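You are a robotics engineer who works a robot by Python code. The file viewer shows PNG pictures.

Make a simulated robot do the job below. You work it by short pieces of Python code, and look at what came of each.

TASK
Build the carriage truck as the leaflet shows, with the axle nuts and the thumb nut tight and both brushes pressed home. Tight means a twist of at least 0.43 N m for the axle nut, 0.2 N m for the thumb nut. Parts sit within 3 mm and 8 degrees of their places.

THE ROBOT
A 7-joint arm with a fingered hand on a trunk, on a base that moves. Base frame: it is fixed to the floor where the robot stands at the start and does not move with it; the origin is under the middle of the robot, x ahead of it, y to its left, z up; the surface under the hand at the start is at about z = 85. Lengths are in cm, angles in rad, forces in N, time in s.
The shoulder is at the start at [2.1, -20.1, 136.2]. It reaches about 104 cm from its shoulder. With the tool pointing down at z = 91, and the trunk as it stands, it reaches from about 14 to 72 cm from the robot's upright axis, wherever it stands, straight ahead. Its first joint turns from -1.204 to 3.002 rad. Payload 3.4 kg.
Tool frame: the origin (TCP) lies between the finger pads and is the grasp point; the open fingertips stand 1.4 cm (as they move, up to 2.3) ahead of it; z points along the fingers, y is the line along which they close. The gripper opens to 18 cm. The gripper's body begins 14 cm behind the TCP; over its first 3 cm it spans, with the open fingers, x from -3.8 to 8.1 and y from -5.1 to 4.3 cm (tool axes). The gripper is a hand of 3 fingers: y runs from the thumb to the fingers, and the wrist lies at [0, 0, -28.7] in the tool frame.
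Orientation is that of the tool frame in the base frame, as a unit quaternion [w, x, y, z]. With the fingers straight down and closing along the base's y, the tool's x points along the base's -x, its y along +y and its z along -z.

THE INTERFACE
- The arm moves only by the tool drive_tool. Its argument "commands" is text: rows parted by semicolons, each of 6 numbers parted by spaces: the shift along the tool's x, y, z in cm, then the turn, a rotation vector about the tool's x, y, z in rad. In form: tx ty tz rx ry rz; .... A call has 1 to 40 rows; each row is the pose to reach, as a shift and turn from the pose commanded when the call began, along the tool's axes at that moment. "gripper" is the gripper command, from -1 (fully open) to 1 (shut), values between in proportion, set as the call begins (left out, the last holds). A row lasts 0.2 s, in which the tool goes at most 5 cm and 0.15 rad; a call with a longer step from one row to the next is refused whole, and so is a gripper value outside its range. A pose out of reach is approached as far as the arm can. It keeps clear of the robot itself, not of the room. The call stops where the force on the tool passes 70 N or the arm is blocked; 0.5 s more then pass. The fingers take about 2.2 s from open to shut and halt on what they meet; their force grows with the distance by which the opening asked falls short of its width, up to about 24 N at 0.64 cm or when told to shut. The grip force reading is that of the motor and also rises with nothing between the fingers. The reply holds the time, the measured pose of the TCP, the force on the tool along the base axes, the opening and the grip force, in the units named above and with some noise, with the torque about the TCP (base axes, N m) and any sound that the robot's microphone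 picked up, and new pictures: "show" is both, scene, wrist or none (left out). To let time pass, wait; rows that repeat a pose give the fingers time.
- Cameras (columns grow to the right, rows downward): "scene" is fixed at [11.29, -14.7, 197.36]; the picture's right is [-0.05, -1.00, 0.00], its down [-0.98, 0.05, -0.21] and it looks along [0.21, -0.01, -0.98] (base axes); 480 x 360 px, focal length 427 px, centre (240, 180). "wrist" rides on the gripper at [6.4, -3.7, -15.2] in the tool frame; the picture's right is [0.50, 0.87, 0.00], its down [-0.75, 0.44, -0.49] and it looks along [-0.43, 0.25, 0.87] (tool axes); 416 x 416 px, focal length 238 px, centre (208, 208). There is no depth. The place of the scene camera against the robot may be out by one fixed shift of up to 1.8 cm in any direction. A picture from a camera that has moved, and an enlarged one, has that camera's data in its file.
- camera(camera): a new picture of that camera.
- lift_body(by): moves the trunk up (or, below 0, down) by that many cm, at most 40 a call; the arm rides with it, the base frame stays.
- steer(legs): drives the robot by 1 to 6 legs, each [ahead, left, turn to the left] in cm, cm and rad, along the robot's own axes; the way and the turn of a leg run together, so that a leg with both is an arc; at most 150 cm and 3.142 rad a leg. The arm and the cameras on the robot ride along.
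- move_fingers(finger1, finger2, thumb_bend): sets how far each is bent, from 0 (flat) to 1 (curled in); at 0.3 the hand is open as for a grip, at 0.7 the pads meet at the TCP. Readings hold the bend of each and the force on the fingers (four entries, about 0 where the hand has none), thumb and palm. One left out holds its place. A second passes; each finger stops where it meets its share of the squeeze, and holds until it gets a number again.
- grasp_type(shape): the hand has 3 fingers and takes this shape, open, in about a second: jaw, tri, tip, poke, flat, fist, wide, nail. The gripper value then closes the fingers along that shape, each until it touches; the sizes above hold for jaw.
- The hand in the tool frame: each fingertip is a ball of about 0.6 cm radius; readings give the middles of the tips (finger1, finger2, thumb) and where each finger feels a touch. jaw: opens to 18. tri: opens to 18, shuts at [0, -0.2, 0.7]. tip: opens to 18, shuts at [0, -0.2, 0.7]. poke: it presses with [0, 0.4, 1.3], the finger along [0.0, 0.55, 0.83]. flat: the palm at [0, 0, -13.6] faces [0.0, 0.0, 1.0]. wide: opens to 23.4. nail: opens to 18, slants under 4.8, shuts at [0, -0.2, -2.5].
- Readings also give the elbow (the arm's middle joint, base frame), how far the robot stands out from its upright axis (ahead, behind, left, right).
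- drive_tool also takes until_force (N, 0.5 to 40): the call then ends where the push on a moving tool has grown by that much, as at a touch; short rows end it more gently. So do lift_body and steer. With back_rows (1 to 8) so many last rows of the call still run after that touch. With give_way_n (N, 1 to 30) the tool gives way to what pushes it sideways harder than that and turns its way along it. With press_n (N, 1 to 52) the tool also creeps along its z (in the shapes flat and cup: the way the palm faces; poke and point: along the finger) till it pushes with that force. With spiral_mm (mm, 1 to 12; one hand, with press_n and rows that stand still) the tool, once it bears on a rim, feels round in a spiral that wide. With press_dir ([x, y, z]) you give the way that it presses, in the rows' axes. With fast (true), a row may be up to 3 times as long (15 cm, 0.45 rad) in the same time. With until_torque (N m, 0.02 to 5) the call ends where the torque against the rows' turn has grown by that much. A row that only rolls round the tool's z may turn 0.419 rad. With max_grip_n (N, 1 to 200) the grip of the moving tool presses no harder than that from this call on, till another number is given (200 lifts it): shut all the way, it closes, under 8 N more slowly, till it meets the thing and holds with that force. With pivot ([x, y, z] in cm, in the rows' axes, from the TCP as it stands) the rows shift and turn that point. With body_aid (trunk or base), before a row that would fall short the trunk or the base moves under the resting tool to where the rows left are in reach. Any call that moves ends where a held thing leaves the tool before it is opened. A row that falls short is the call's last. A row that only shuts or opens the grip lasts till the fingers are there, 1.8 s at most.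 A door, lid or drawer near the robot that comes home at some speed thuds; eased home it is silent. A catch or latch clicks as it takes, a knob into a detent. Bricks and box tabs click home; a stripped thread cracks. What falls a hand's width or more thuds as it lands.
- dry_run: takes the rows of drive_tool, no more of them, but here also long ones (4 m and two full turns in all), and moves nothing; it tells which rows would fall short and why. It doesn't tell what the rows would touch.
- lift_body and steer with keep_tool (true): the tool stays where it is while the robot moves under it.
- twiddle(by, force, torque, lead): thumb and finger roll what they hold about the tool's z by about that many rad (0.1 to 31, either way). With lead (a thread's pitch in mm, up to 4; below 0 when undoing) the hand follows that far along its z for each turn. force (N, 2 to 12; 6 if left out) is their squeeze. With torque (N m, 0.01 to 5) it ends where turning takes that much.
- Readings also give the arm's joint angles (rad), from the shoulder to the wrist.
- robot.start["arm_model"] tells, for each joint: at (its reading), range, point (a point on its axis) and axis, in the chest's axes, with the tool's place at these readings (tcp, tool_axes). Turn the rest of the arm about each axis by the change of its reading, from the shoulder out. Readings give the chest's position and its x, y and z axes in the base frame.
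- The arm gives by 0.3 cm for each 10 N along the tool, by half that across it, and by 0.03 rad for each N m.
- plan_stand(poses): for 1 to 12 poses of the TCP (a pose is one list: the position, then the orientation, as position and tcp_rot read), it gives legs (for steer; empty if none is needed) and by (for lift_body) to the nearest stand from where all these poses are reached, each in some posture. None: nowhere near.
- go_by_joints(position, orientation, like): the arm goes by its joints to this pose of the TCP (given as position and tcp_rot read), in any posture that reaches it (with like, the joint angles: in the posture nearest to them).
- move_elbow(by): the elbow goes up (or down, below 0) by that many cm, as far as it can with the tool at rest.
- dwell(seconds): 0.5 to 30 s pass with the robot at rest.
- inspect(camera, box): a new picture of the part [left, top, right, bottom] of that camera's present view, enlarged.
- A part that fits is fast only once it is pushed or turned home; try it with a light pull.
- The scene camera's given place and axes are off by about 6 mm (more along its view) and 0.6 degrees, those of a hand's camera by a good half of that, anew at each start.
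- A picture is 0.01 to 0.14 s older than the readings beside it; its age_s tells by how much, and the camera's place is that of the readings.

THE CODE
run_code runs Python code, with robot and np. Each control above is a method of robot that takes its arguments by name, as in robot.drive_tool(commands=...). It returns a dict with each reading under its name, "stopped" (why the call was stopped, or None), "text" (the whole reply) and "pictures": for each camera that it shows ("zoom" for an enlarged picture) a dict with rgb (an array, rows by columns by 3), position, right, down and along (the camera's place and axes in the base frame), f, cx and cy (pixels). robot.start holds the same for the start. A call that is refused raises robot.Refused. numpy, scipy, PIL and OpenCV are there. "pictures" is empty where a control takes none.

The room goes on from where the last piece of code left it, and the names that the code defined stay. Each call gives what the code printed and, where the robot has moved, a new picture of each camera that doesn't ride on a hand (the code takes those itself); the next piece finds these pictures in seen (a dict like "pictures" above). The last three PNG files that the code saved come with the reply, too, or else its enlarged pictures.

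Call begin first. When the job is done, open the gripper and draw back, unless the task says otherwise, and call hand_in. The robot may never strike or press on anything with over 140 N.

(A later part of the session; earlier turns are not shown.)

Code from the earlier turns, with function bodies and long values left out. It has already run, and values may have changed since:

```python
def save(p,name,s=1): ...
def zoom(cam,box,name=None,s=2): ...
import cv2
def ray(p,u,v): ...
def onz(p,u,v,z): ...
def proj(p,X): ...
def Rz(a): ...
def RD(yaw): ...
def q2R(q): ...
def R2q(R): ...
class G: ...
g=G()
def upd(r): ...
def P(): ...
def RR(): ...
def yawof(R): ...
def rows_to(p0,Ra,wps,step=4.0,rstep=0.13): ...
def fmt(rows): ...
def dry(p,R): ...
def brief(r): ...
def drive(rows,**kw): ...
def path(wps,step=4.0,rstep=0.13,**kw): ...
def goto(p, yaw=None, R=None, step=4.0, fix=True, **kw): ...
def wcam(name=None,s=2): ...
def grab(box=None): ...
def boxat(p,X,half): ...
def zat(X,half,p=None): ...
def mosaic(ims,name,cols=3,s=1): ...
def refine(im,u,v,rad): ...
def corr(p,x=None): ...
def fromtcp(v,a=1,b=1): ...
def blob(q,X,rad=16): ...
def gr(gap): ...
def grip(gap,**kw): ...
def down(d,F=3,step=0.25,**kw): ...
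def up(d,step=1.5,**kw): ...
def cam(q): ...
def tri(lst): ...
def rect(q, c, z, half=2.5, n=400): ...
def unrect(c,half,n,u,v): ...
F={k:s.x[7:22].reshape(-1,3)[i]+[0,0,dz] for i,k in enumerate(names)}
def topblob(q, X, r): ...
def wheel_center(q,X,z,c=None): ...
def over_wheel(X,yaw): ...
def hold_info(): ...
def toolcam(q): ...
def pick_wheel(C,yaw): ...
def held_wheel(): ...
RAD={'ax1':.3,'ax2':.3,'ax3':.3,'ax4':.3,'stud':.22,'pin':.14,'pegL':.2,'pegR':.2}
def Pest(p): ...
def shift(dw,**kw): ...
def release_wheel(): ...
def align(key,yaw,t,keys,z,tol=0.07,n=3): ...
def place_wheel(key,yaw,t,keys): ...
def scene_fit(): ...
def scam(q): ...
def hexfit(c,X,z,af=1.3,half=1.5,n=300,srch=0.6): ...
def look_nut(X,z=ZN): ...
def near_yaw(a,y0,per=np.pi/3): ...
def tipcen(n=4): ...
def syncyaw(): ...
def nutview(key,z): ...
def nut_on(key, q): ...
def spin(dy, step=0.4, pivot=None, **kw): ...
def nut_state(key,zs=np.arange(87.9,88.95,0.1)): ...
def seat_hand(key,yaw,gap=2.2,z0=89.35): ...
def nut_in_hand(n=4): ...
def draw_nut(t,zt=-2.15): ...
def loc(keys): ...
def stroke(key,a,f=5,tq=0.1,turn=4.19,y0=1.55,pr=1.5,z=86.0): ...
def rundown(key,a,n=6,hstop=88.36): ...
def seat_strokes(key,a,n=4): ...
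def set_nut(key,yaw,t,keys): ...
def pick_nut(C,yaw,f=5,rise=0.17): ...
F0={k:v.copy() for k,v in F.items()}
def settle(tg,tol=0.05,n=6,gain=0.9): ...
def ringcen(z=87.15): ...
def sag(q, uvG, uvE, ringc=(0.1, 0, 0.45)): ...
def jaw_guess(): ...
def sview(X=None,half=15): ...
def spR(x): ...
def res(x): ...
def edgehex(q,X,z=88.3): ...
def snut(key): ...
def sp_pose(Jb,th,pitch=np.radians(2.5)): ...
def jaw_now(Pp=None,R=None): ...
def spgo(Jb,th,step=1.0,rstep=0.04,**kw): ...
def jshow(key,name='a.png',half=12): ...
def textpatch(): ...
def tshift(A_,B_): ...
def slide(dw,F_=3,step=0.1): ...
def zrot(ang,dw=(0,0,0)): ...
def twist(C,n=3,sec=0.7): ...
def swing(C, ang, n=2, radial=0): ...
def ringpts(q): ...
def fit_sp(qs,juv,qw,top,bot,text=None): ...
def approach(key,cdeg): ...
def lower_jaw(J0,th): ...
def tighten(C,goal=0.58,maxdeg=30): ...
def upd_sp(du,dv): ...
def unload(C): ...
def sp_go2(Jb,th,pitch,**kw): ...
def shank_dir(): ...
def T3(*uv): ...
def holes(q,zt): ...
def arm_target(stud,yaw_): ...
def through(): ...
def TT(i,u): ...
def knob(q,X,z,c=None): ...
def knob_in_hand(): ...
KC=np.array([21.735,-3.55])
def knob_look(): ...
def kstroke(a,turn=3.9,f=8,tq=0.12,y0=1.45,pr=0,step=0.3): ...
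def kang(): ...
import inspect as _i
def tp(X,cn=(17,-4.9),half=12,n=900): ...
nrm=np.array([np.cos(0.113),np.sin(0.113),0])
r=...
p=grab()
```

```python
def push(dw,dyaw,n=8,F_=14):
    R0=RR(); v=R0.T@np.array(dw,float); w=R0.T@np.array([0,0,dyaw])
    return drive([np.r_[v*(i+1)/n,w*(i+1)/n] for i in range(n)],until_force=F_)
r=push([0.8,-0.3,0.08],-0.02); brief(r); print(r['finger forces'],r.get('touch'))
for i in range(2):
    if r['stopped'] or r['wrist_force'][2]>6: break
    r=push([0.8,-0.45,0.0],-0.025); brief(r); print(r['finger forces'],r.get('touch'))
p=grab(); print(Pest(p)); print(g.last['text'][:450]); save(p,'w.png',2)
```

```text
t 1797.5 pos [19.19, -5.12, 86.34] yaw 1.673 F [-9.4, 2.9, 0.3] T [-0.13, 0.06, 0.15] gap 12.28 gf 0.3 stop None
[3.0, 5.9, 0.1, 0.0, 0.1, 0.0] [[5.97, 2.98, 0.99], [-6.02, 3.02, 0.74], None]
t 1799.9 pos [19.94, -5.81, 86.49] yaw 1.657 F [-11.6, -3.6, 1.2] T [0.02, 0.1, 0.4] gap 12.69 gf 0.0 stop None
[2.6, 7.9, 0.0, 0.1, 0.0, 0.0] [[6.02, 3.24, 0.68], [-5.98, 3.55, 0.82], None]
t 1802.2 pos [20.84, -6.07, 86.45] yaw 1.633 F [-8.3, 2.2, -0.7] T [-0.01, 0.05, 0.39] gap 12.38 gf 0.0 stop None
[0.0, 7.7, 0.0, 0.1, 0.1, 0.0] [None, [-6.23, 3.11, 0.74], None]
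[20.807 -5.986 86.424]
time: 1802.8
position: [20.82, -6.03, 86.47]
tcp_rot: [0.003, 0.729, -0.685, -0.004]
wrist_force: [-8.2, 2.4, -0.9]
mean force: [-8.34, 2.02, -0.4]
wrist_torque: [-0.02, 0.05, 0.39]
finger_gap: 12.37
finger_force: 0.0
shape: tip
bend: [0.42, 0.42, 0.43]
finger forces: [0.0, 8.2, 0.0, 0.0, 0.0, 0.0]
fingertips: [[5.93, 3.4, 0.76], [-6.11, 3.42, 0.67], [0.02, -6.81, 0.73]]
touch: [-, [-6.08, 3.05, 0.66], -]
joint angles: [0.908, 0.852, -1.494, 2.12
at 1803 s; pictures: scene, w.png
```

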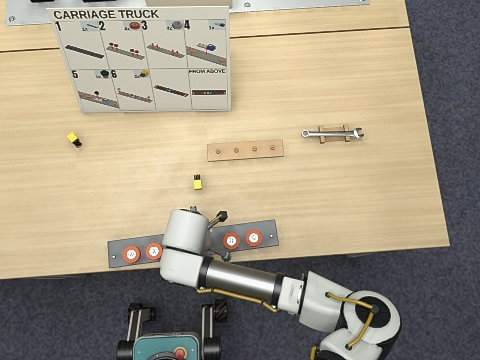

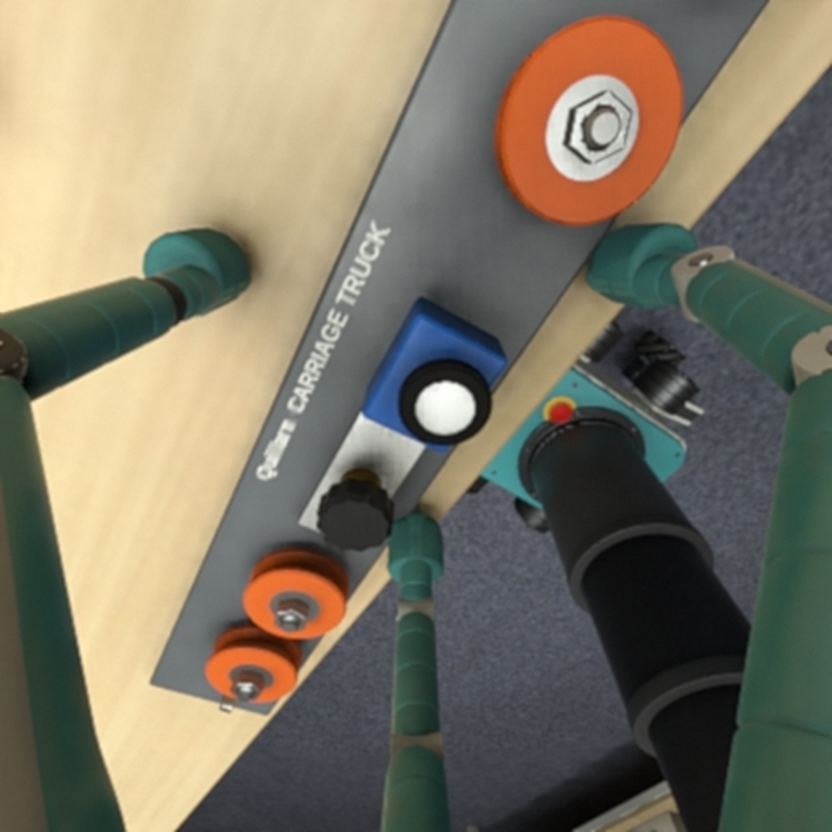

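```python
c=cam(p)
for k,(u,v) in dict(ax3=(603,127),ax2=(291,619),ax1=(245,690)).items(): print(k,onz(c,u/2,v/2,88.66).round(2))
q=robot.camera(camera='scene')['pictures']['scene']
zs=zoom('scene',[95,190,295,310],'zs.png',2)
```

```text
ax3 [ 21.44 -14.48  88.66]
ax2 [19.73  4.88 88.66]
ax1 [19.26 10.58 88.66]
at 1803 s; pictures: zs.png
```

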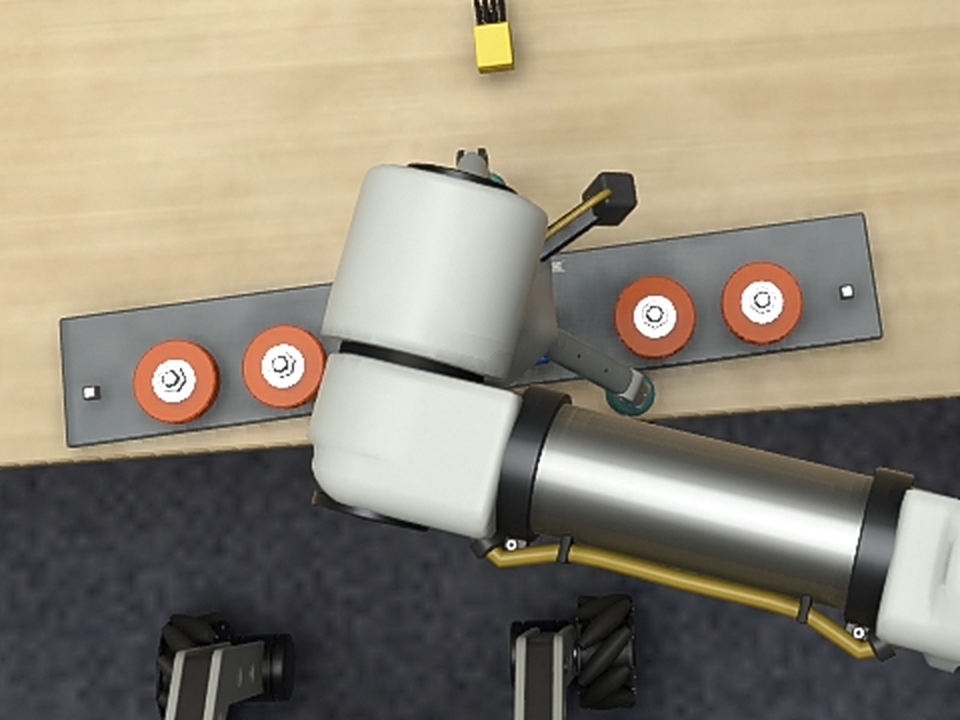

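```python
c=scam(zs)
L_=onz(c,90/2,393/2,86.87); R_=onz(c,847/2,292/2,86.87); print(L_,R_)
r=shift([-0.6,0,0.05]); r=up(7); brief(r)
e=(L_-R_)/np.linalg.norm(L_-R_); nr=np.array([e[1],-e[0],0]); ang=np.arctan2(nr[1],nr[0]); print(ang)
# near edge is 2.65 from the peg line; the plate's middle line is 0.78 beyond it
tg=L_-e*7.3+nr*(0.78-1.7); tg[2]=93.4
r=goto(tg,np.pi/2+ang); brief(r)
tg[2]=90.5; r=goto(tg); 
p=grab(); c=cam(p)
T=np.array(g.last['fingertips']); W=(RR()@T.T).T+P(); print(W.round(2))
im=rect(c,[19,8,0],85.75,half=12,n=900).copy()
for w in W: cv2.circle(im,tp(w,(19,8)),int(0.72/24*900),(0,255,0),2)
save(im,'a.png')
```

```text
[18.525 15.884 86.87 ] [ 22.262 -24.888  86.87 ]
t 1805.1 pos [20.75, -6.18, 93.49] yaw 1.617 F [0.2, 0.4, 0.3] T [-0.04, 0.0, -0.01] gap 12.27 gf 0.0 stop None
0.09139757446214551
t 1807.0 pos [18.23, 8.54, 93.47] yaw 1.663 F [0.6, -0.7, 0.5] T [0.0, 0.01, 0.0] gap 12.27 gf 0.0 stop None
[[15.41  2.29 89.79]
 [14.28 14.18 89.84]
 [25.02  9.12 89.81]]
at 1809 s; pictures: scene, a.png
```

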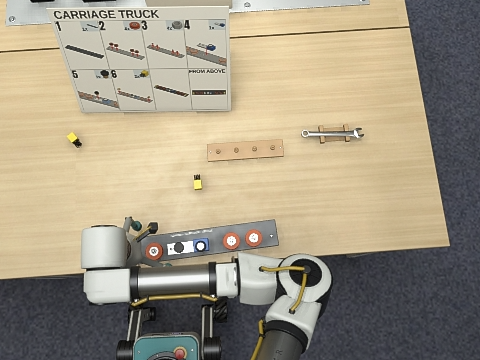

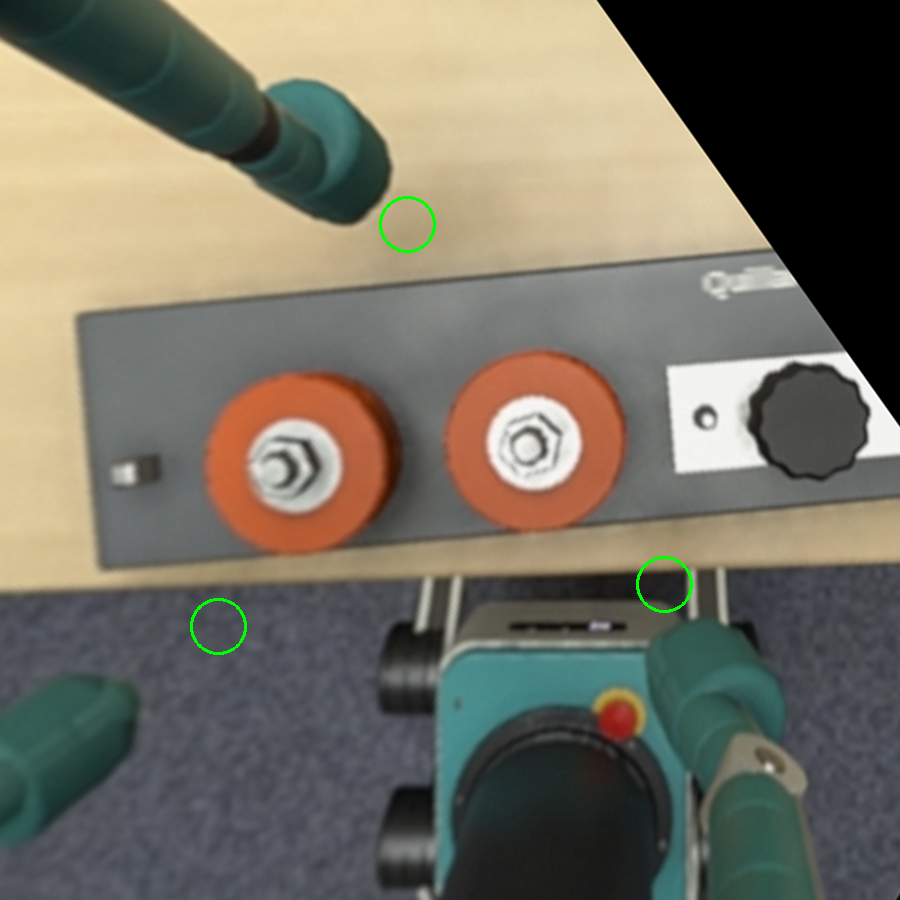

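```python
r=down(3.3,F=2,step=0.3); brief(r)
r=down(1.4,F=1.5,step=0.1); brief(r)
r=shift([0,0,0.14])
r=slide(nr*1.7,F_=2.5,step=0.1); brief(r); print(r['finger forces'],r.get('touch'))
piv=L_-e*34.8
for i in range(3):
    d=P()-piv; d[2]=0; dw=Rz(-0.028)@d-d
    r=push(dw,-0.028,n=10); brief(r); print(r['finger forces'])
    if r['stopped']: break
p=grab(); print(Pest(p)); save(p,'w.png',2)
zs=zoom('scene',[95,190,295,310],'zs.png',2)
```

```text
t 1811.4 pos [18.29, 8.52, 87.19] yaw 1.664 F [-0.3, 1.1, -0.6] T [-0.02, 0.02, -0.01] gap 12.27 gf 0.0 stop None
t 1814.1 pos [18.27, 8.47, 86.28] yaw 1.663 F [0.2, -0.3, 1.7] T [-0.12, 0.05, 0.03] gap 12.34 gf 0.1 stop stopped in row 11: the force on the tool changed by as much as was asked; the commanded pose now lies on the row's line, as far along as the tool got
t 1818.6 pos [19.64, 8.68, 86.43] yaw 1.663 F [-3.1, -1.2, 0.5] T [-0.01, 0.02, 0.02] gap 12.32 gf 0.1 stop stopped in row 17: the force on the tool changed by as much as was asked; the commanded pose now lies on the row's line, as far along as the tool got
[1.6, 1.2, 0.0, 0.1, 0.0, 0.1] [[5.99, 3.14, 0.71], [-5.95, 3.03, 0.66], None]
t 1821.0 pos [19.94, 8.6, 86.5] yaw 1.639 F [-7.4, -0.7, 0.5] T [0.0, 0.1, 0.13] gap 12.35 gf 0.1 stop None
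[2.7, 4.5, 0.1, 0.0, 0.0, 0.0]
t 1823.2 pos [20.84, 8.7, 86.53] yaw 1.613 F [-7.8, -0.6, 0.6] T [-0.04, 0.08, 0.2] gap 12.41 gf 0.0 stop None
[2.2, 5.3, 0.0, 0.0, 0.0, 0.0]
t 1825.4 pos [21.64, 8.73, 86.47] yaw 1.591 F [-6.7, 0.5, 0.6] T [-0.01, 0.04, 0.18] gap 12.31 gf 0.1 stop None
[1.9, 5.3, 0.1, 0.0, 0.1, 0.0]
[21.673  8.684 86.45 ]
at 1826 s; pictures: scene, w.png, zs.png
```

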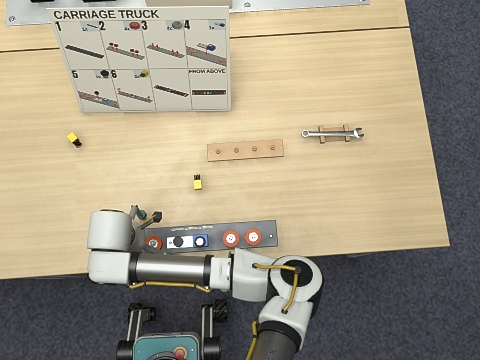

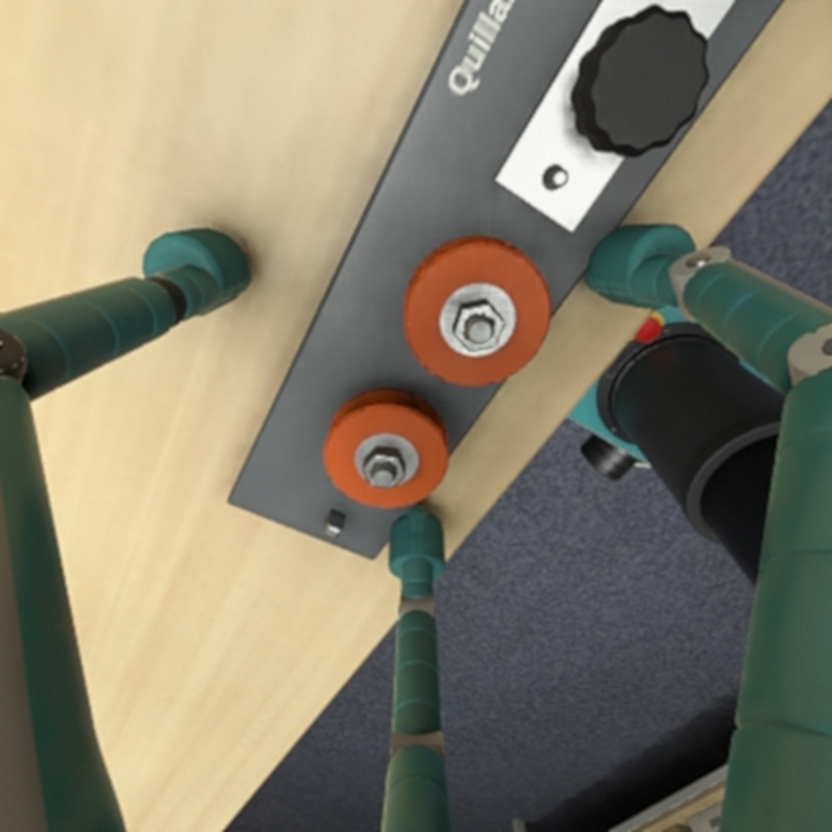

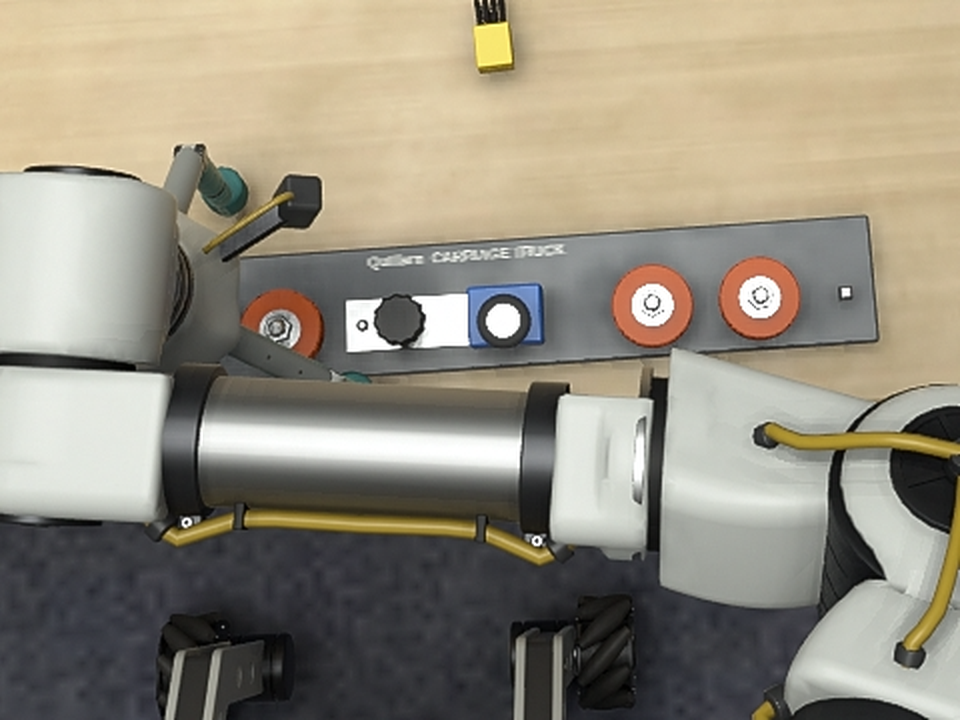

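```python
r=push([0.55,0,0],-0.022,n=7); brief(r); print(r['finger forces'])
r=shift([-0.7,0,0.05]); r=up(6); 
r=goto([22.5,12.6,92.5],np.pi/3); brief(r)
r=goto([22.5,12.6,90.5])
p=grab(); c=cam(p)
T=np.array(g.last['fingertips']); W=(RR()@T.T).T+P(); print(W.round(2))
im=rect(c,[22,10,0],85.75,half=12,n=900).copy()
for w in W: cv2.circle(im,tp(w,(22,10)),int(0.72/24*900),(0,255,0),2)
save(im,'a.png')
```

```text
t 1827.6 pos [22.18, 8.86, 86.32] yaw 1.568 F [-7.6, 0.2, 1.3] T [0.02, 0.01, 0.3] gap 12.3 gf 0.1 stop None
[1.1, 5.8, 0.1, 0.0, 0.0, 0.0]
t 1831.6 pos [22.31, 12.73, 92.55] yaw 1.045 F [-0.3, 0.1, -0.1] T [0.01, 0.02, 0.0] gap 12.37 gf 0.2 stop None
[[16.71  9.32 89.76]
 [22.59 19.68 89.77]
 [28.55  9.18 89.71]]
at 1833 s; pictures: scene, a.png
```

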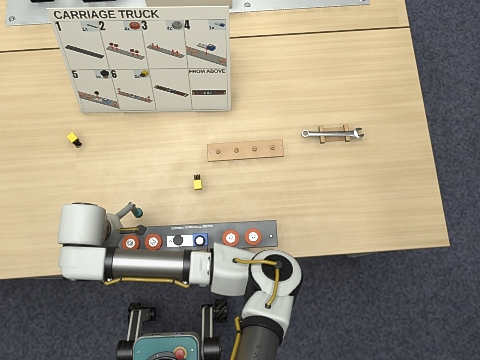

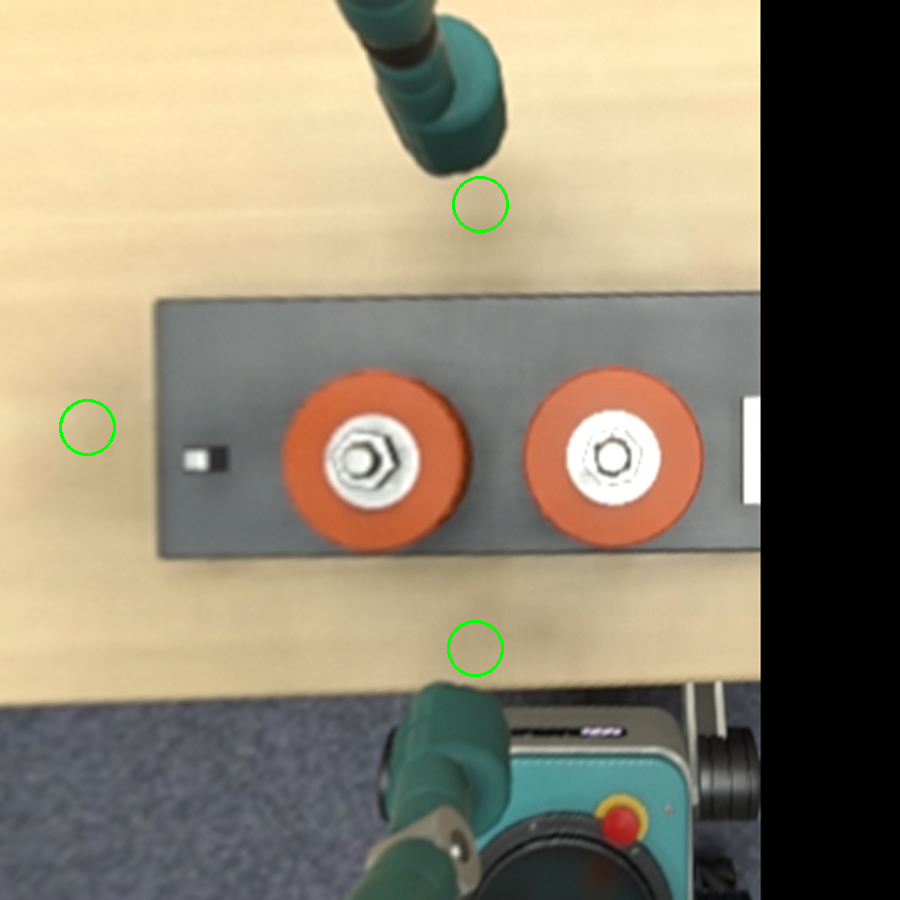

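```python
r=down(3.3,F=2,step=0.3); brief(r)
r=down(1.4,F=1.5,step=0.1); brief(r)
r=shift([0,0,0.14])
r=slide([0,-1.8,0],F_=2.5,step=0.1); brief(r); print(r['finger forces'],r.get('touch'))
y0=P()[1]
for i in range(3):
    r=push([0,-0.95,0],0,n=9,F_=16); brief(r); print(r['finger forces'])
    if r['stopped']: break
print(y0-P()[1])
r=shift([0,0.8,0.05]); r=up(6); 
p=grab(); c=cam(p)
im=rect(c,[22,10,0],85.75,half=12,n=900).copy(); save(im,'a.png')
```

```text
t 1836.2 pos [22.49, 12.61, 87.21] yaw 1.047 F [1.2, 0.0, 0.5] T [0.02, 0.0, 0.0] gap 12.37 gf 0.1 stop None
t 1838.8 pos [22.52, 12.77, 86.42] yaw 1.047 F [-0.3, -0.1, 0.6] T [-0.01, 0.04, -0.02] gap 12.35 gf 0.0 stop stopped in row 10: the force on the tool changed by as much as was asked; the commanded pose now lies on the row's line, as far along as the tool got
t 1843.9 pos [22.42, 11.3, 86.46] yaw 1.047 F [-0.2, 3.2, 0.1] T [-0.01, -0.01, 0.03] gap 12.46 gf 0.2 stop stopped in row 18: the force on the tool changed by as much as was asked; the commanded pose now lies on the row's line, as far along as the tool got
[0.0, 3.3, 0.0, 0.0, 0.0, 0.1] [None, [-5.81, 3.31, 0.78], None]
t 1846.3 pos [22.53, 10.55, 86.76] yaw 1.049 F [0.6, 8.8, 4.6] T [0.42, 0.04, 0.0] gap 12.29 gf 0.1 stop None
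[0.0, 13.8, 0.1, 0.1, 0.1, 0.0]
t 1848.8 pos [22.56, 10.06, 86.89] yaw 1.047 F [0.4, 10.9, 5.8] T [0.58, -0.01, 0.01] gap 12.3 gf 0.0 stop None
[0.1, 16.7, 0.0, 0.0, 0.1, 0.0]
t 1850.9 pos [22.53, 9.3, 86.85] yaw 1.049 F [-0.1, 13.3, 5.0] T [0.5, -0.03, -0.01] gap 12.4 gf 0.1 stop None
[0.0, 17.8, 0.0, 0.1, 0.1, 0.0]
2.0
at 1854 s; pictures: scene, a.png
```

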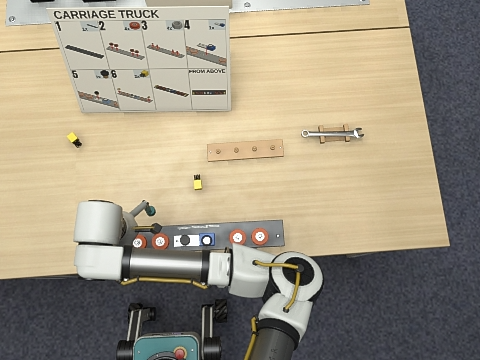

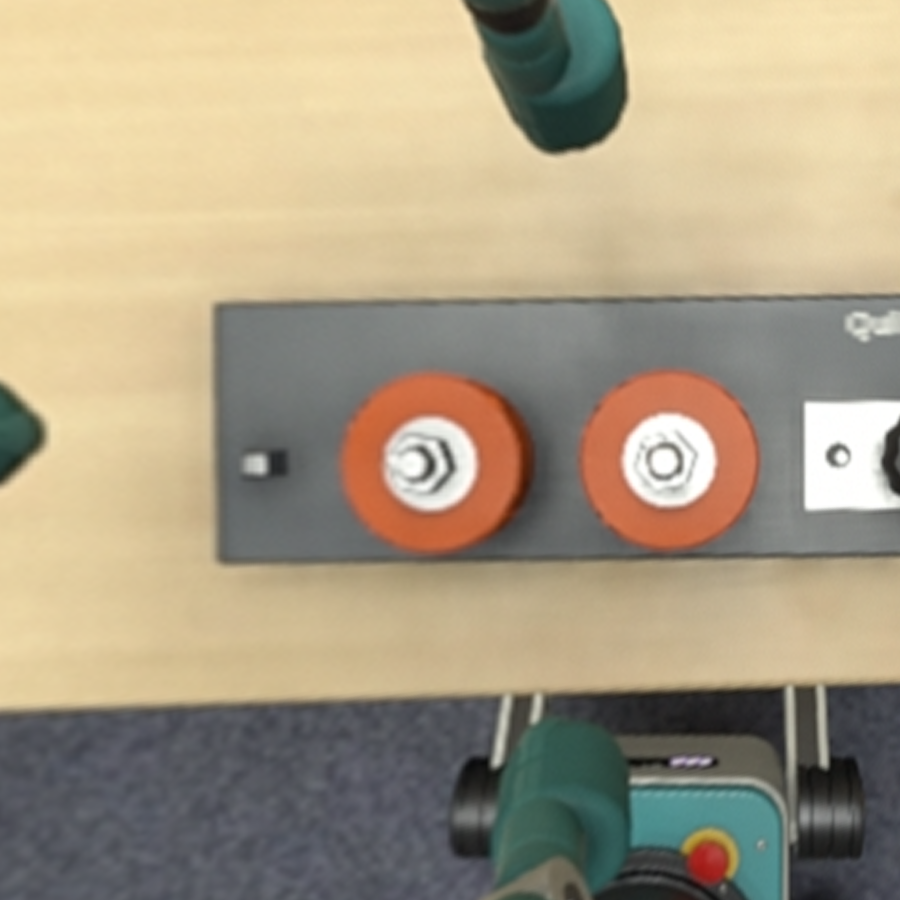

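```python
r=goto([22.5,10.7,87.3]); 
r=down(1.4,F=1.5,step=0.1); brief(r)
r=shift([0,0,0.03])
r=slide([0,-1.8,0],F_=3,step=0.1); brief(r); print(r['finger forces'],r.get('touch'))
y0=P()[1]
for i in range(4):
    r=push([0,-0.5,-0.08],0,n=5,F_=16); brief(r); print(r['finger forces'],r['fingertips'][1])
    if r['stopped'] or y0-P()[1]>1.15: break
print(y0-P()[1])
r=shift([0,0.9,0.05]); r=up(6); 
p=grab(); c=cam(p)
im=rect(c,[22,10,0],85.75,half=12,n=900).copy(); save(im,'a.png')
```

```text
t 1857.6 pos [22.4, 10.61, 86.43] yaw 1.052 F [0.1, -0.2, -0.8] T [-0.04, 0.0, -0.04] gap 12.35 gf 0.1 stop stopped in row 10: the force on the tool changed by as much as was asked; the commanded pose now lies on the row's line, as far along as the tool got
t 1861.5 pos [22.35, 9.49, 86.38] yaw 1.052 F [0.9, 2.9, 0.1] T [0.04, 0.0, -0.06] gap 12.39 gf 0.1 stop stopped in row 15: the force on the tool changed by as much as was asked; the commanded pose now lies on the row's line, as far along as the tool got
[0.1, 3.5, 0.0, 0.1, 0.1, 0.1] [None, [-5.8, 3.35, 0.69], None]
t 1863.1 pos [22.41, 9.29, 86.54] yaw 1.056 F [0.5, 7.9, 0.2] T [-0.07, 0.04, -0.02] gap 12.43 gf 0.1 stop None
[0.9, 7.4, 0.0, 0.1, 0.2, 0.1] [-6.34, 3.57, 0.7]
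t 1864.8 pos [22.48, 8.88, 86.36] yaw 1.057 F [-0.6, 10.3, 0.3] T [0.03, 0.03, -0.05] gap 12.35 gf 0.1 stop None
[0.7, 10.3, 0.1, 0.0, 0.1, 0.0] [-6.06, 3.53, 0.75]
t 1866.4 pos [22.38, 8.41, 86.37] yaw 1.056 F [-0.1, 10.3, 3.4] T [-0.03, 0.18, -0.06] gap 12.29 gf 0.1 stop None
[3.7, 9.4, 0.0, 0.1, 0.1, 0.0] [-5.78, 3.41, 0.77]
t 1867.7 pos [22.32, 7.98, 86.27] yaw 1.056 F [0.5, 11.1, 5.1] T [-0.06, 0.26, -0.03] gap 12.41 gf 0.1 stop None
[4.1, 10.5, 0.0, 0.0, 0.1, 0.1] [-6.08, 3.6, 0.69]
1.5099999999999998
at 1870 s; pictures: scene, a.png
```

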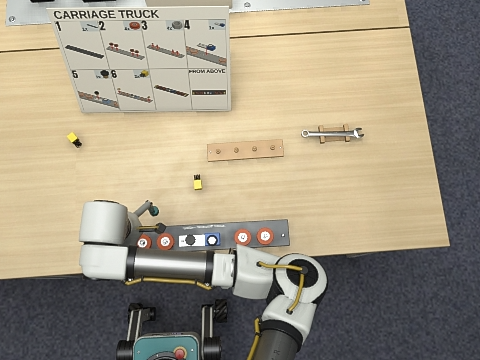

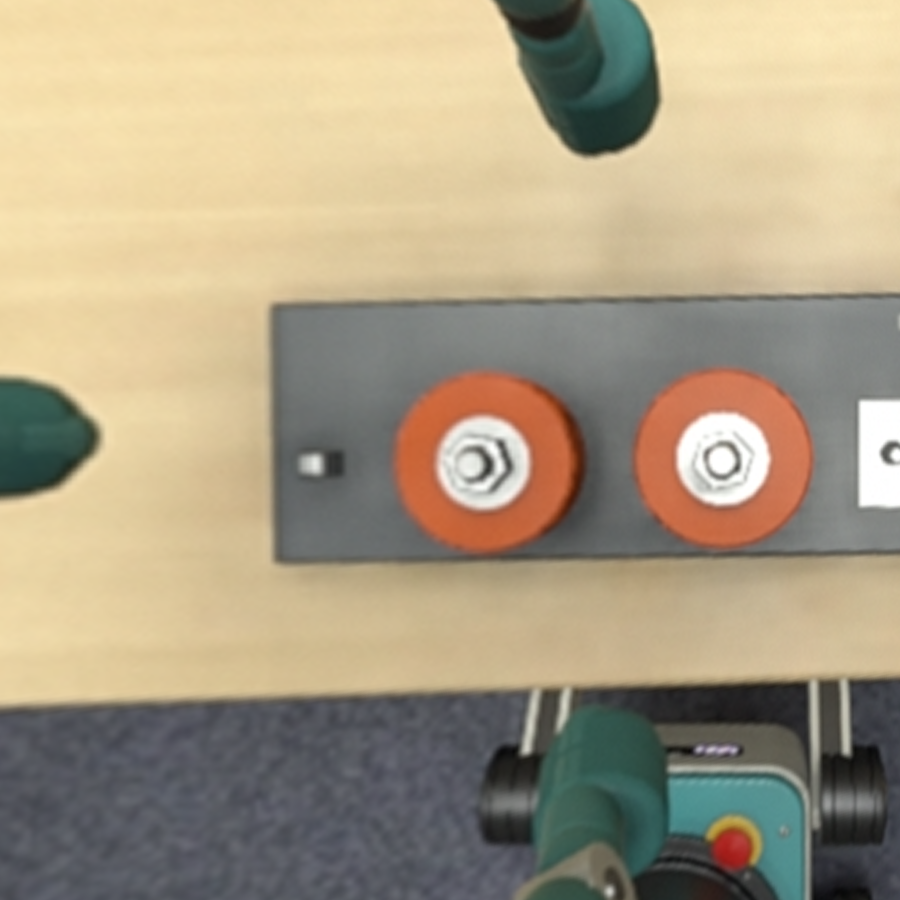

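```python
r=goto([24,5,100],0.6); r=grip(5); r=goto([42,-20,104],0.3)
zs=zoom('scene',[95,190,295,310],'zs.png',2)
print(F.keys(),RAD)
```

```text
dict_keys(['stud', 'pin', 'ax2', 'ax1', 'pegL', 'ax3', 'ax4', 'pegR']) {'ax1': 0.3, 'ax2': 0.3, 'ax3': 0.3, 'ax4': 0.3, 'stud': 0.22, 'pin': 0.14, 'pegL': 0.2, 'pegR': 0.2}
at 1878 s; pictures: scene, zs.png
```

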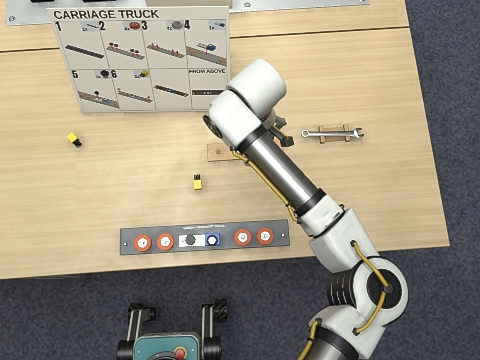

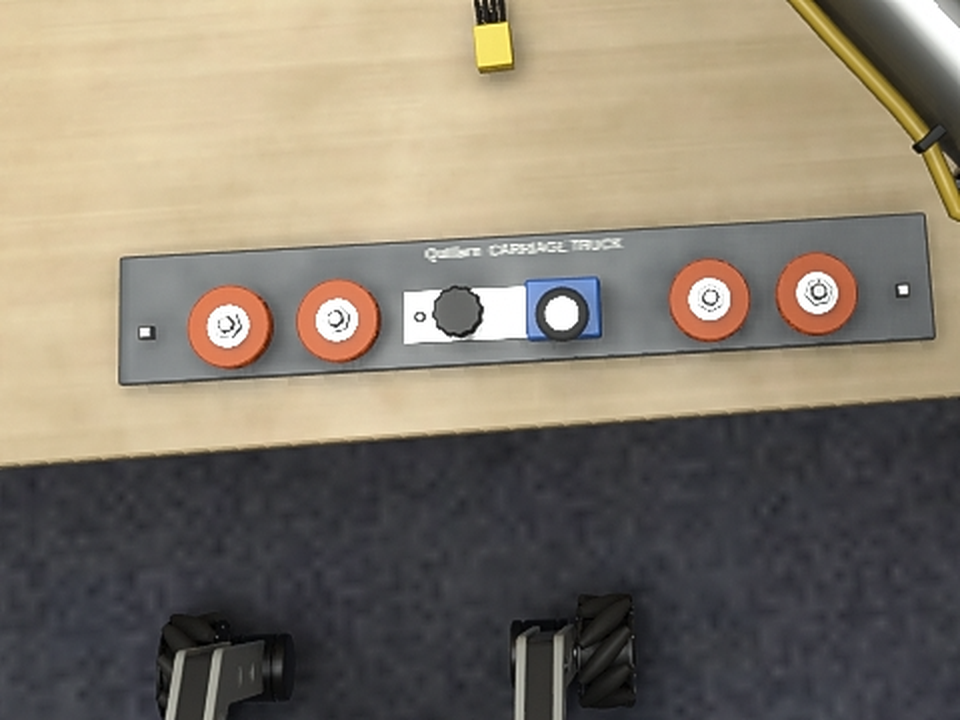

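```python
c=scam(zs)
pts={'pegL':(146,332),'ax1':(226,324),'ax2':(335,318),'ax3':(711,297),'ax4':(819,291),'pegR':(903,290)}
M={k:onz(c,u/2,v/2,F0[k][2]) for k,(u,v) in pts.items()}
A=np.array([F0[k][:2] for k in M]);B=np.array([M[k][:2] for k in M])
a0=A-A.mean(0);b0=B-B.mean(0); th=np.arctan2((a0[:,0]*b0[:,1]-a0[:,1]*b0[:,0]).sum(),(a0*b0).sum())
print('rot',np.degrees(th),'shift',B.mean(0)-A.mean(0))
for k in F0: F[k]=np.r_[Rz(th)[:2,:2]@(F0[k][:2]-A.mean(0))+B.mean(0),F0[k][2]]
for k in M: print(k,F[k].round(2),(M[k]-F[k]).round(2))
ims=[]
for k in ['ax1','ax2','ax3','ax4']:
    o=snut(k); print(k,[x if np.size(x)<5 else '' for x in o]); ims+= [x for x in o if np.ndim(x)==3]
if ims: mosaic(ims,'m.png',4,1)
```

```text
rot 0.6959192743217174 shift [ 0.223 -0.451]
pegL [21.66 13.02 86.87] [-0.02 -0.07  0.  ]
ax1 [21.73  8.32 88.66] [ 0.01 -0.04  0.  ]
ax2 [21.82  2.51 88.66] [ 0. -0.  0.]
ax3 [ 22.1  -17.48  88.66] [0.02 0.   0.  ]
ax4 [ 22.2  -23.29  88.66] [0.02 0.04 0.  ]
pegR [ 22.28 -27.99  86.87] [-0.04  0.06  0.  ]
ax1 [array([21.707,  8.308, 88.3  ]), np.float64(0.8726646259971648), '']
ax2 [array([21.796,  2.519, 88.3  ]), np.float64(0.22689280275926285), '']
ax3 [array([ 22.11 , -17.455,  88.3  ]), np.float64(0.4537856055185257), '']
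ax4 [array([ 22.2  , -23.255,  88.3  ]), np.float64(0.19198621771937624), '']
at 1878 s; pictures: m.png
```

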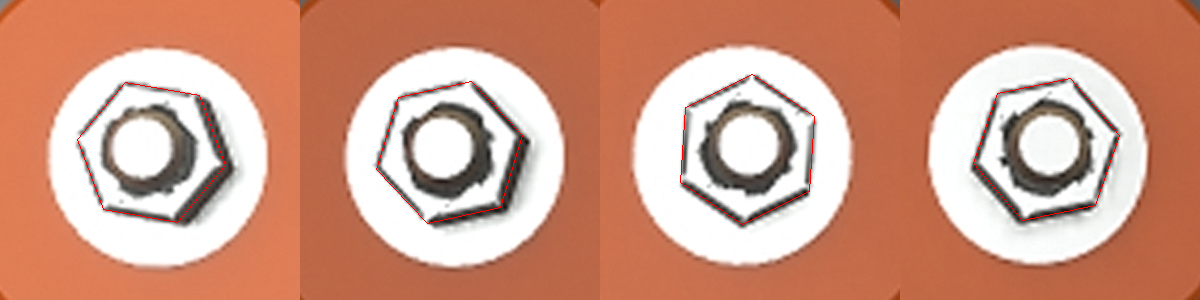

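```python
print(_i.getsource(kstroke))
print({k:(v if np.size(v)<12 and not isinstance(v,dict) else '...') for k,v in vars(g).items()})
print(KC)
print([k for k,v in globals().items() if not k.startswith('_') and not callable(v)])
for k in ['log','LOG','hist','res','out','data']:
    if k in globals(): print(k,str(globals()[k])[:3000])
```

```text
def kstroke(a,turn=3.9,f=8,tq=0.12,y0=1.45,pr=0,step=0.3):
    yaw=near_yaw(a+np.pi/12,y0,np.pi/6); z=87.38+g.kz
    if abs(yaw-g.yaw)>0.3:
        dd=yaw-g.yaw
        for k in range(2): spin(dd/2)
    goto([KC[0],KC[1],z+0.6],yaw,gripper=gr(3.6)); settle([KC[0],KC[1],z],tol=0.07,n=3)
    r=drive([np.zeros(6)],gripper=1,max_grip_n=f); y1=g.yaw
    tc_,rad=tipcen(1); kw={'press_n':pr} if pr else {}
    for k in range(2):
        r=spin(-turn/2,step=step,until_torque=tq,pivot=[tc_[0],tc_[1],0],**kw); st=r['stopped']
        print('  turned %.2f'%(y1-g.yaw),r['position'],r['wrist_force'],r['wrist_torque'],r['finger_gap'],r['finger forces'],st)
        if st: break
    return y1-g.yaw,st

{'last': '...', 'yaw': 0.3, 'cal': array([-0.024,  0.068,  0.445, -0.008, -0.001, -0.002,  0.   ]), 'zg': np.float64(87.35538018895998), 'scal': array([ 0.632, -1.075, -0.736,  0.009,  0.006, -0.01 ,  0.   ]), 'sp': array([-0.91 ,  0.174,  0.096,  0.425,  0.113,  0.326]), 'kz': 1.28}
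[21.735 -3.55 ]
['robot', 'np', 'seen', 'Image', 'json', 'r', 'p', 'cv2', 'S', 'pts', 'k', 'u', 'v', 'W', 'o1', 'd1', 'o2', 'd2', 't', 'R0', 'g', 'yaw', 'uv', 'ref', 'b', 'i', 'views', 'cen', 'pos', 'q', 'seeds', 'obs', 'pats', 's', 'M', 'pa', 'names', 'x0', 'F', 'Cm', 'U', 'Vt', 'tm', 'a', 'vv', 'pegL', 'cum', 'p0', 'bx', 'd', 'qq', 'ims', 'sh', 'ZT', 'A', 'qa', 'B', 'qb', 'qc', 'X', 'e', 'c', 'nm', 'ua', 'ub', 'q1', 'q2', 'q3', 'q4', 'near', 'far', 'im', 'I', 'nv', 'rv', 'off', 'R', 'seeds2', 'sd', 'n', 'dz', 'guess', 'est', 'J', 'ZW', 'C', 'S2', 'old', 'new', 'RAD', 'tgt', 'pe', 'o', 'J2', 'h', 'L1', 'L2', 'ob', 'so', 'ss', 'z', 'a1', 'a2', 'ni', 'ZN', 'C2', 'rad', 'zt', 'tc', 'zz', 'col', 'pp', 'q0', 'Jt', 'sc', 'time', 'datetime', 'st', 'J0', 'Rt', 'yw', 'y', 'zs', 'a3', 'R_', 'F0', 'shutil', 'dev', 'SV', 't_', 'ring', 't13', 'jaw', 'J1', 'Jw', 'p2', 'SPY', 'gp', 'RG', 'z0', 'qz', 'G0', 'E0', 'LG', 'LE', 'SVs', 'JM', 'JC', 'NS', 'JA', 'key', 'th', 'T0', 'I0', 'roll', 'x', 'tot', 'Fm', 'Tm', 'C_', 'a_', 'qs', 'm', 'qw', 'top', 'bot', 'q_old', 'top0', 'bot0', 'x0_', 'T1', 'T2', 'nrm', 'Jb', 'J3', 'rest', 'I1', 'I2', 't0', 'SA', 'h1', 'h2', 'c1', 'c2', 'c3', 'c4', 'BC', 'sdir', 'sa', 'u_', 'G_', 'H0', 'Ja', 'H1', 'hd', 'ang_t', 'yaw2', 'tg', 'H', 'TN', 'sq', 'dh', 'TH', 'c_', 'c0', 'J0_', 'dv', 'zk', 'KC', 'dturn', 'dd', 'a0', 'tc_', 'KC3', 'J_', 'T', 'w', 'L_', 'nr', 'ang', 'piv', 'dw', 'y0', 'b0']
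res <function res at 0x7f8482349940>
at 1878 s; pictures: none, as the robot has not moved
```

```python
KC=F['stud'][:2].copy(); print(KC)
r=goto([KC[0],KC[1],97],0.5,gripper=gr(3.8)); r=goto([KC[0],KC[1],91],0.5)
res_=[]
for i in range(2):
    c,a,h,J,pe=knob_look(); print(c,np.degrees(a),h,pe); res_.append(J)
pe,o,pats=loc(['ax2','pin','ax1'])
mosaic(res_,'m.png',2,1.5)
q=zat([KC[0],KC[1],88],60); save(q,'z.png',2)
```

```text
[21.919 -3.995]
[21.913 -3.921] 6.0 1.4246344414384946 [21.916 -3.949 91.109]
[21.899 -3.921] 6.0 1.4069466765245515 [21.906 -3.959 91.104]
offsets [[0.08, -0.01], [0.07, -0.02], [0.08, -0.03]] Pest [21.876 -3.994 91.114]
at 1883 s; pictures: scene, m.png, z.png
```

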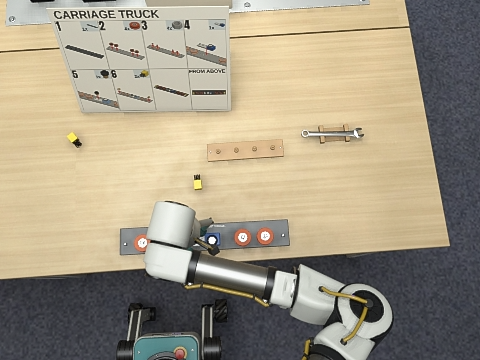

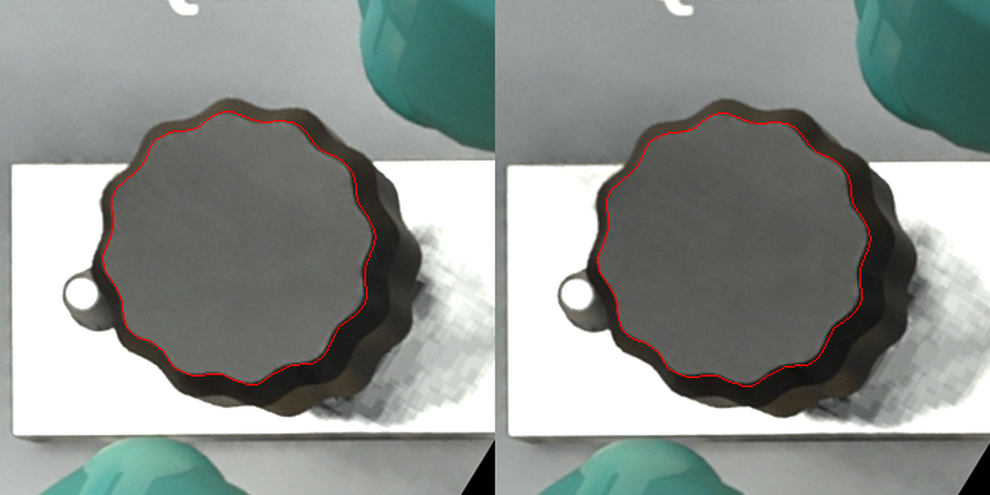

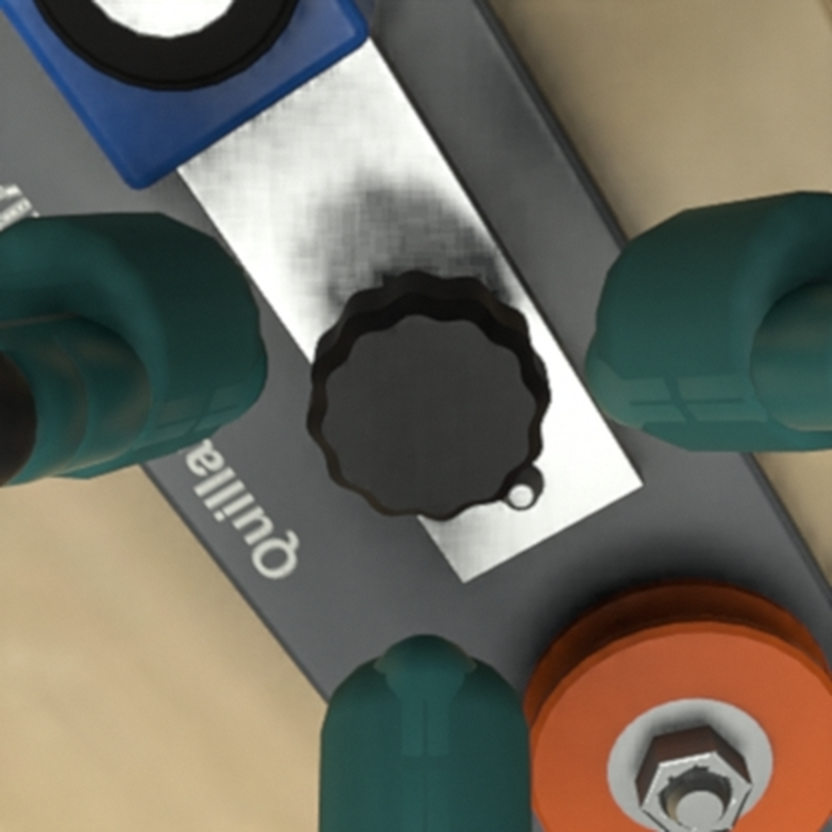

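```python
KC=np.array([21.86,-3.96]); KC3=np.r_[KC,88]
yaw=near_yaw(np.radians(6)+np.pi/12,0.5,np.pi/6); print(yaw)
r=goto([KC[0],KC[1],89.3],yaw,gripper=gr(3.7)); settle([KC[0],KC[1],88.68],tol=0.06,n=4)
M0=twist(KC3,6,0.5); print('zero',M0)
r=drive([np.zeros(6)],gripper=1,max_grip_n=14); print(r['finger_gap'],r['finger forces'],r['fingertips'],r.get('touch'))
print(twist(KC3,4,0.5))
def kn():
    q=zat([KC[0],KC[1],88.8],40,grab()); c,a,J=knob(q,KC,88.8); return c,np.degrees(a),J
c,a,J=kn(); print(c,a); save(J,'m.png',2)
```

```text
0.36651914291880905
settled [21.892 -3.895 88.644] 3
zero (np.float64(-0.009984333333333333), np.float64(-0.003316165837223919), array([-0.018,  0.003,  0.157]), array([ 0.008, -0.005, -0.01 ]))
2.36 [12.7, 11.6, 0.0, 0.0, 14.5, 0.0] [[1.53, 1.0, 0.65], [-1.36, 0.87, 0.74], [-0.06, -1.71, 0.71]] [[1.25, 0.69, 0.7], [-1.04, 0.67, 0.72], [0.13, -1.27, 0.7]]
(np.float64(-0.02457574999999999), np.float64(0.9855445121383791), array([ 2.388, -0.765,  0.02 ]), array([ 0.007,  0.   , -0.02 ]))
[21.84  -3.967] 6.0
at 1895 s; pictures: scene, m.png
```

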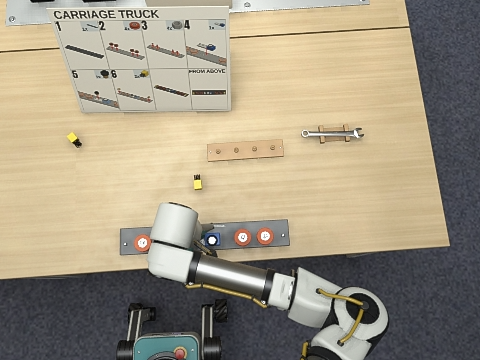

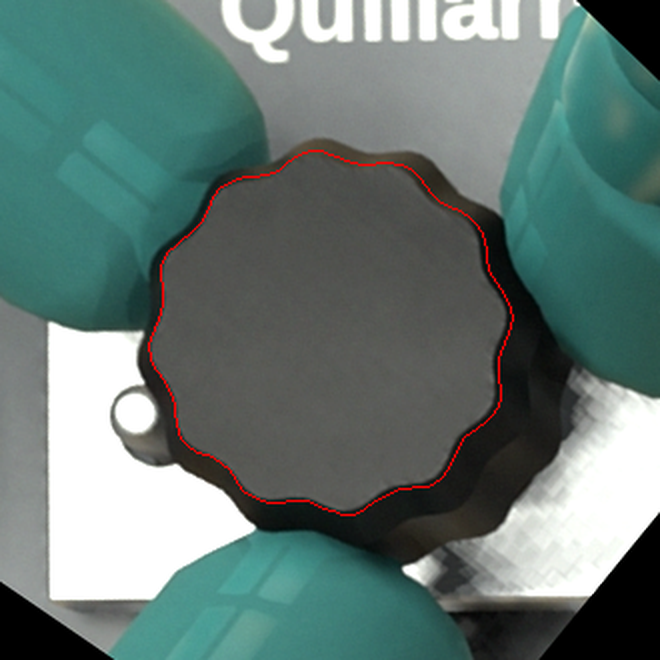

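```python
tc_,rad=tipcen(2); print(tc_,rad)
for i in range(4):
    r=spin(-0.05,step=0.025,pivot=[tc_[0],tc_[1],0])
    M,rd,Fm,Tm=twist(KC3,5,0.5); c,a,J=kn(); r=g.last
    print(i,'yaw %.3f M %.3f'%(yawof(RR()),M),'F',Fm.round(1),'knob',a,'gap',r['finger_gap'],'z',r['position'][2],r['finger forces'],r['fingertips'])
    if M>0.2 or r['finger_gap']<2.1: break
save(J,'m.png',2)
```

```text
[ 0.102 -0.073  0.697] 1.6450612900778239
0 yaw 0.313 M -0.083 F [ 2.6 -0.6 -0. ] knob 6.0 gap 2.34 z 88.49 [12.6, 12.2, 0.0, 0.0, 14.8, 0.1] [[1.59, 0.83, 0.63], [-1.42, 0.85, 0.72], [-0.06, -1.71, 0.71]]
1 yaw 0.265 M 0.013 F [0.1 2.  0.4] knob 6.0 gap 2.32 z 88.51 [13.0, 12.8, 0.1, 0.0, 12.5, 0.0] [[1.5, 0.91, 0.66], [-1.38, 0.78, 0.69], [-0.06, -1.71, 0.71]]
2 yaw 0.218 M 0.058 F [-1.4  0.4 -0.2] knob 6.0 gap 2.29 z 88.52 [12.8, 11.9, 0.0, 0.0, 13.6, 0.0] [[1.46, 0.84, 0.55], [-1.35, 0.74, 0.71], [-0.06, -1.71, 0.71]]
3 yaw 0.168 M 0.151 F [ 0.2  0.5 -0.2] knob 6.0 gap 2.32 z 88.5 [13.7, 13.3, 0.1, 0.0, 13.3, 0.1] [[1.57, 0.88, 0.56], [-1.42, 0.83, 0.57], [0.01, -1.61, 0.62]]
at 1913 s; pictures: scene, m.png
```

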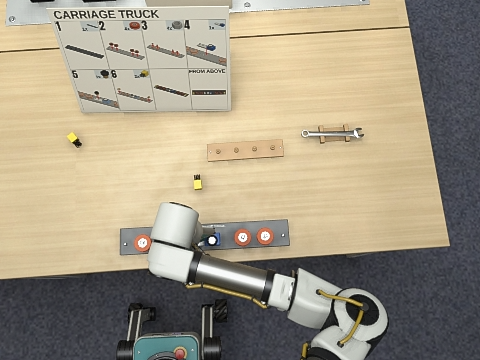

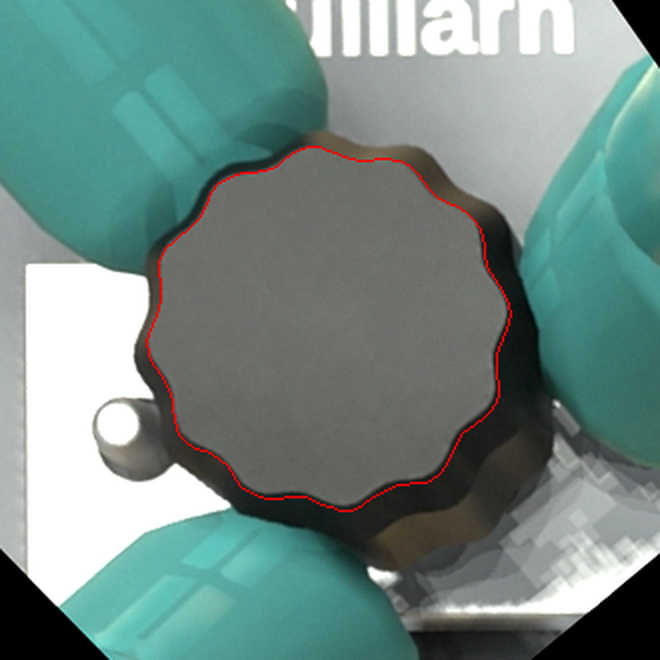

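```python
for i in range(5):
    r=spin(-0.03,step=0.015,pivot=[tc_[0],tc_[1],0])
    M,rd,Fm,Tm=twist(KC3,6,0.5); c,a,J=kn(); r=g.last
    print(i,'yaw %.3f M %.3f'%(yawof(RR()),M),'F',Fm.round(1),'knob',a,'gap',r['finger_gap'],'z',r['position'][2],r['finger forces'],r['fingertips'])
    if M>0.22 or r['finger_gap']<2.1 or abs(Fm[2])>2.5: break
save(J,'m.png',2)
```

```text
0 yaw 0.136 M 0.167 F [-1.5  1.9  0. ] knob 6.0 gap 2.38 z 88.55 [15.0, 13.3, 0.0, 0.1, 12.0, 0.1] [[1.57, 0.88, 0.56], [-1.36, 0.85, 0.55], [-0.03, -1.58, 0.58]]
1 yaw 0.112 M 0.161 F [-0.6  0.2 -0.1] knob 6.0 gap 2.34 z 88.58 [14.2, 13.3, 0.0, 0.0, 12.6, 0.1] [[1.57, 0.88, 0.56], [-1.36, 0.85, 0.55], [0.03, -1.58, 0.7]]
2 yaw 0.080 M 0.205 F [-0.2 -0.1 -0. ] knob 6.0 gap 2.36 z 88.59 [14.1, 13.5, 0.1, 0.0, 13.2, 0.0] [[1.57, 0.88, 0.56], [-1.36, 0.85, 0.55], [0.03, -1.58, 0.7]]
3 yaw 0.050 M 0.232 F [-0.5 -0.1 -0.2] knob 6.0 gap 2.41 z 88.59 [14.5, 13.5, 0.0, 0.1, 13.5, 0.0] [[1.57, 0.88, 0.56], [-1.41, 0.8, 0.65], [0.03, -1.58, 0.7]]
at 1933 s; pictures: scene, m.png
```

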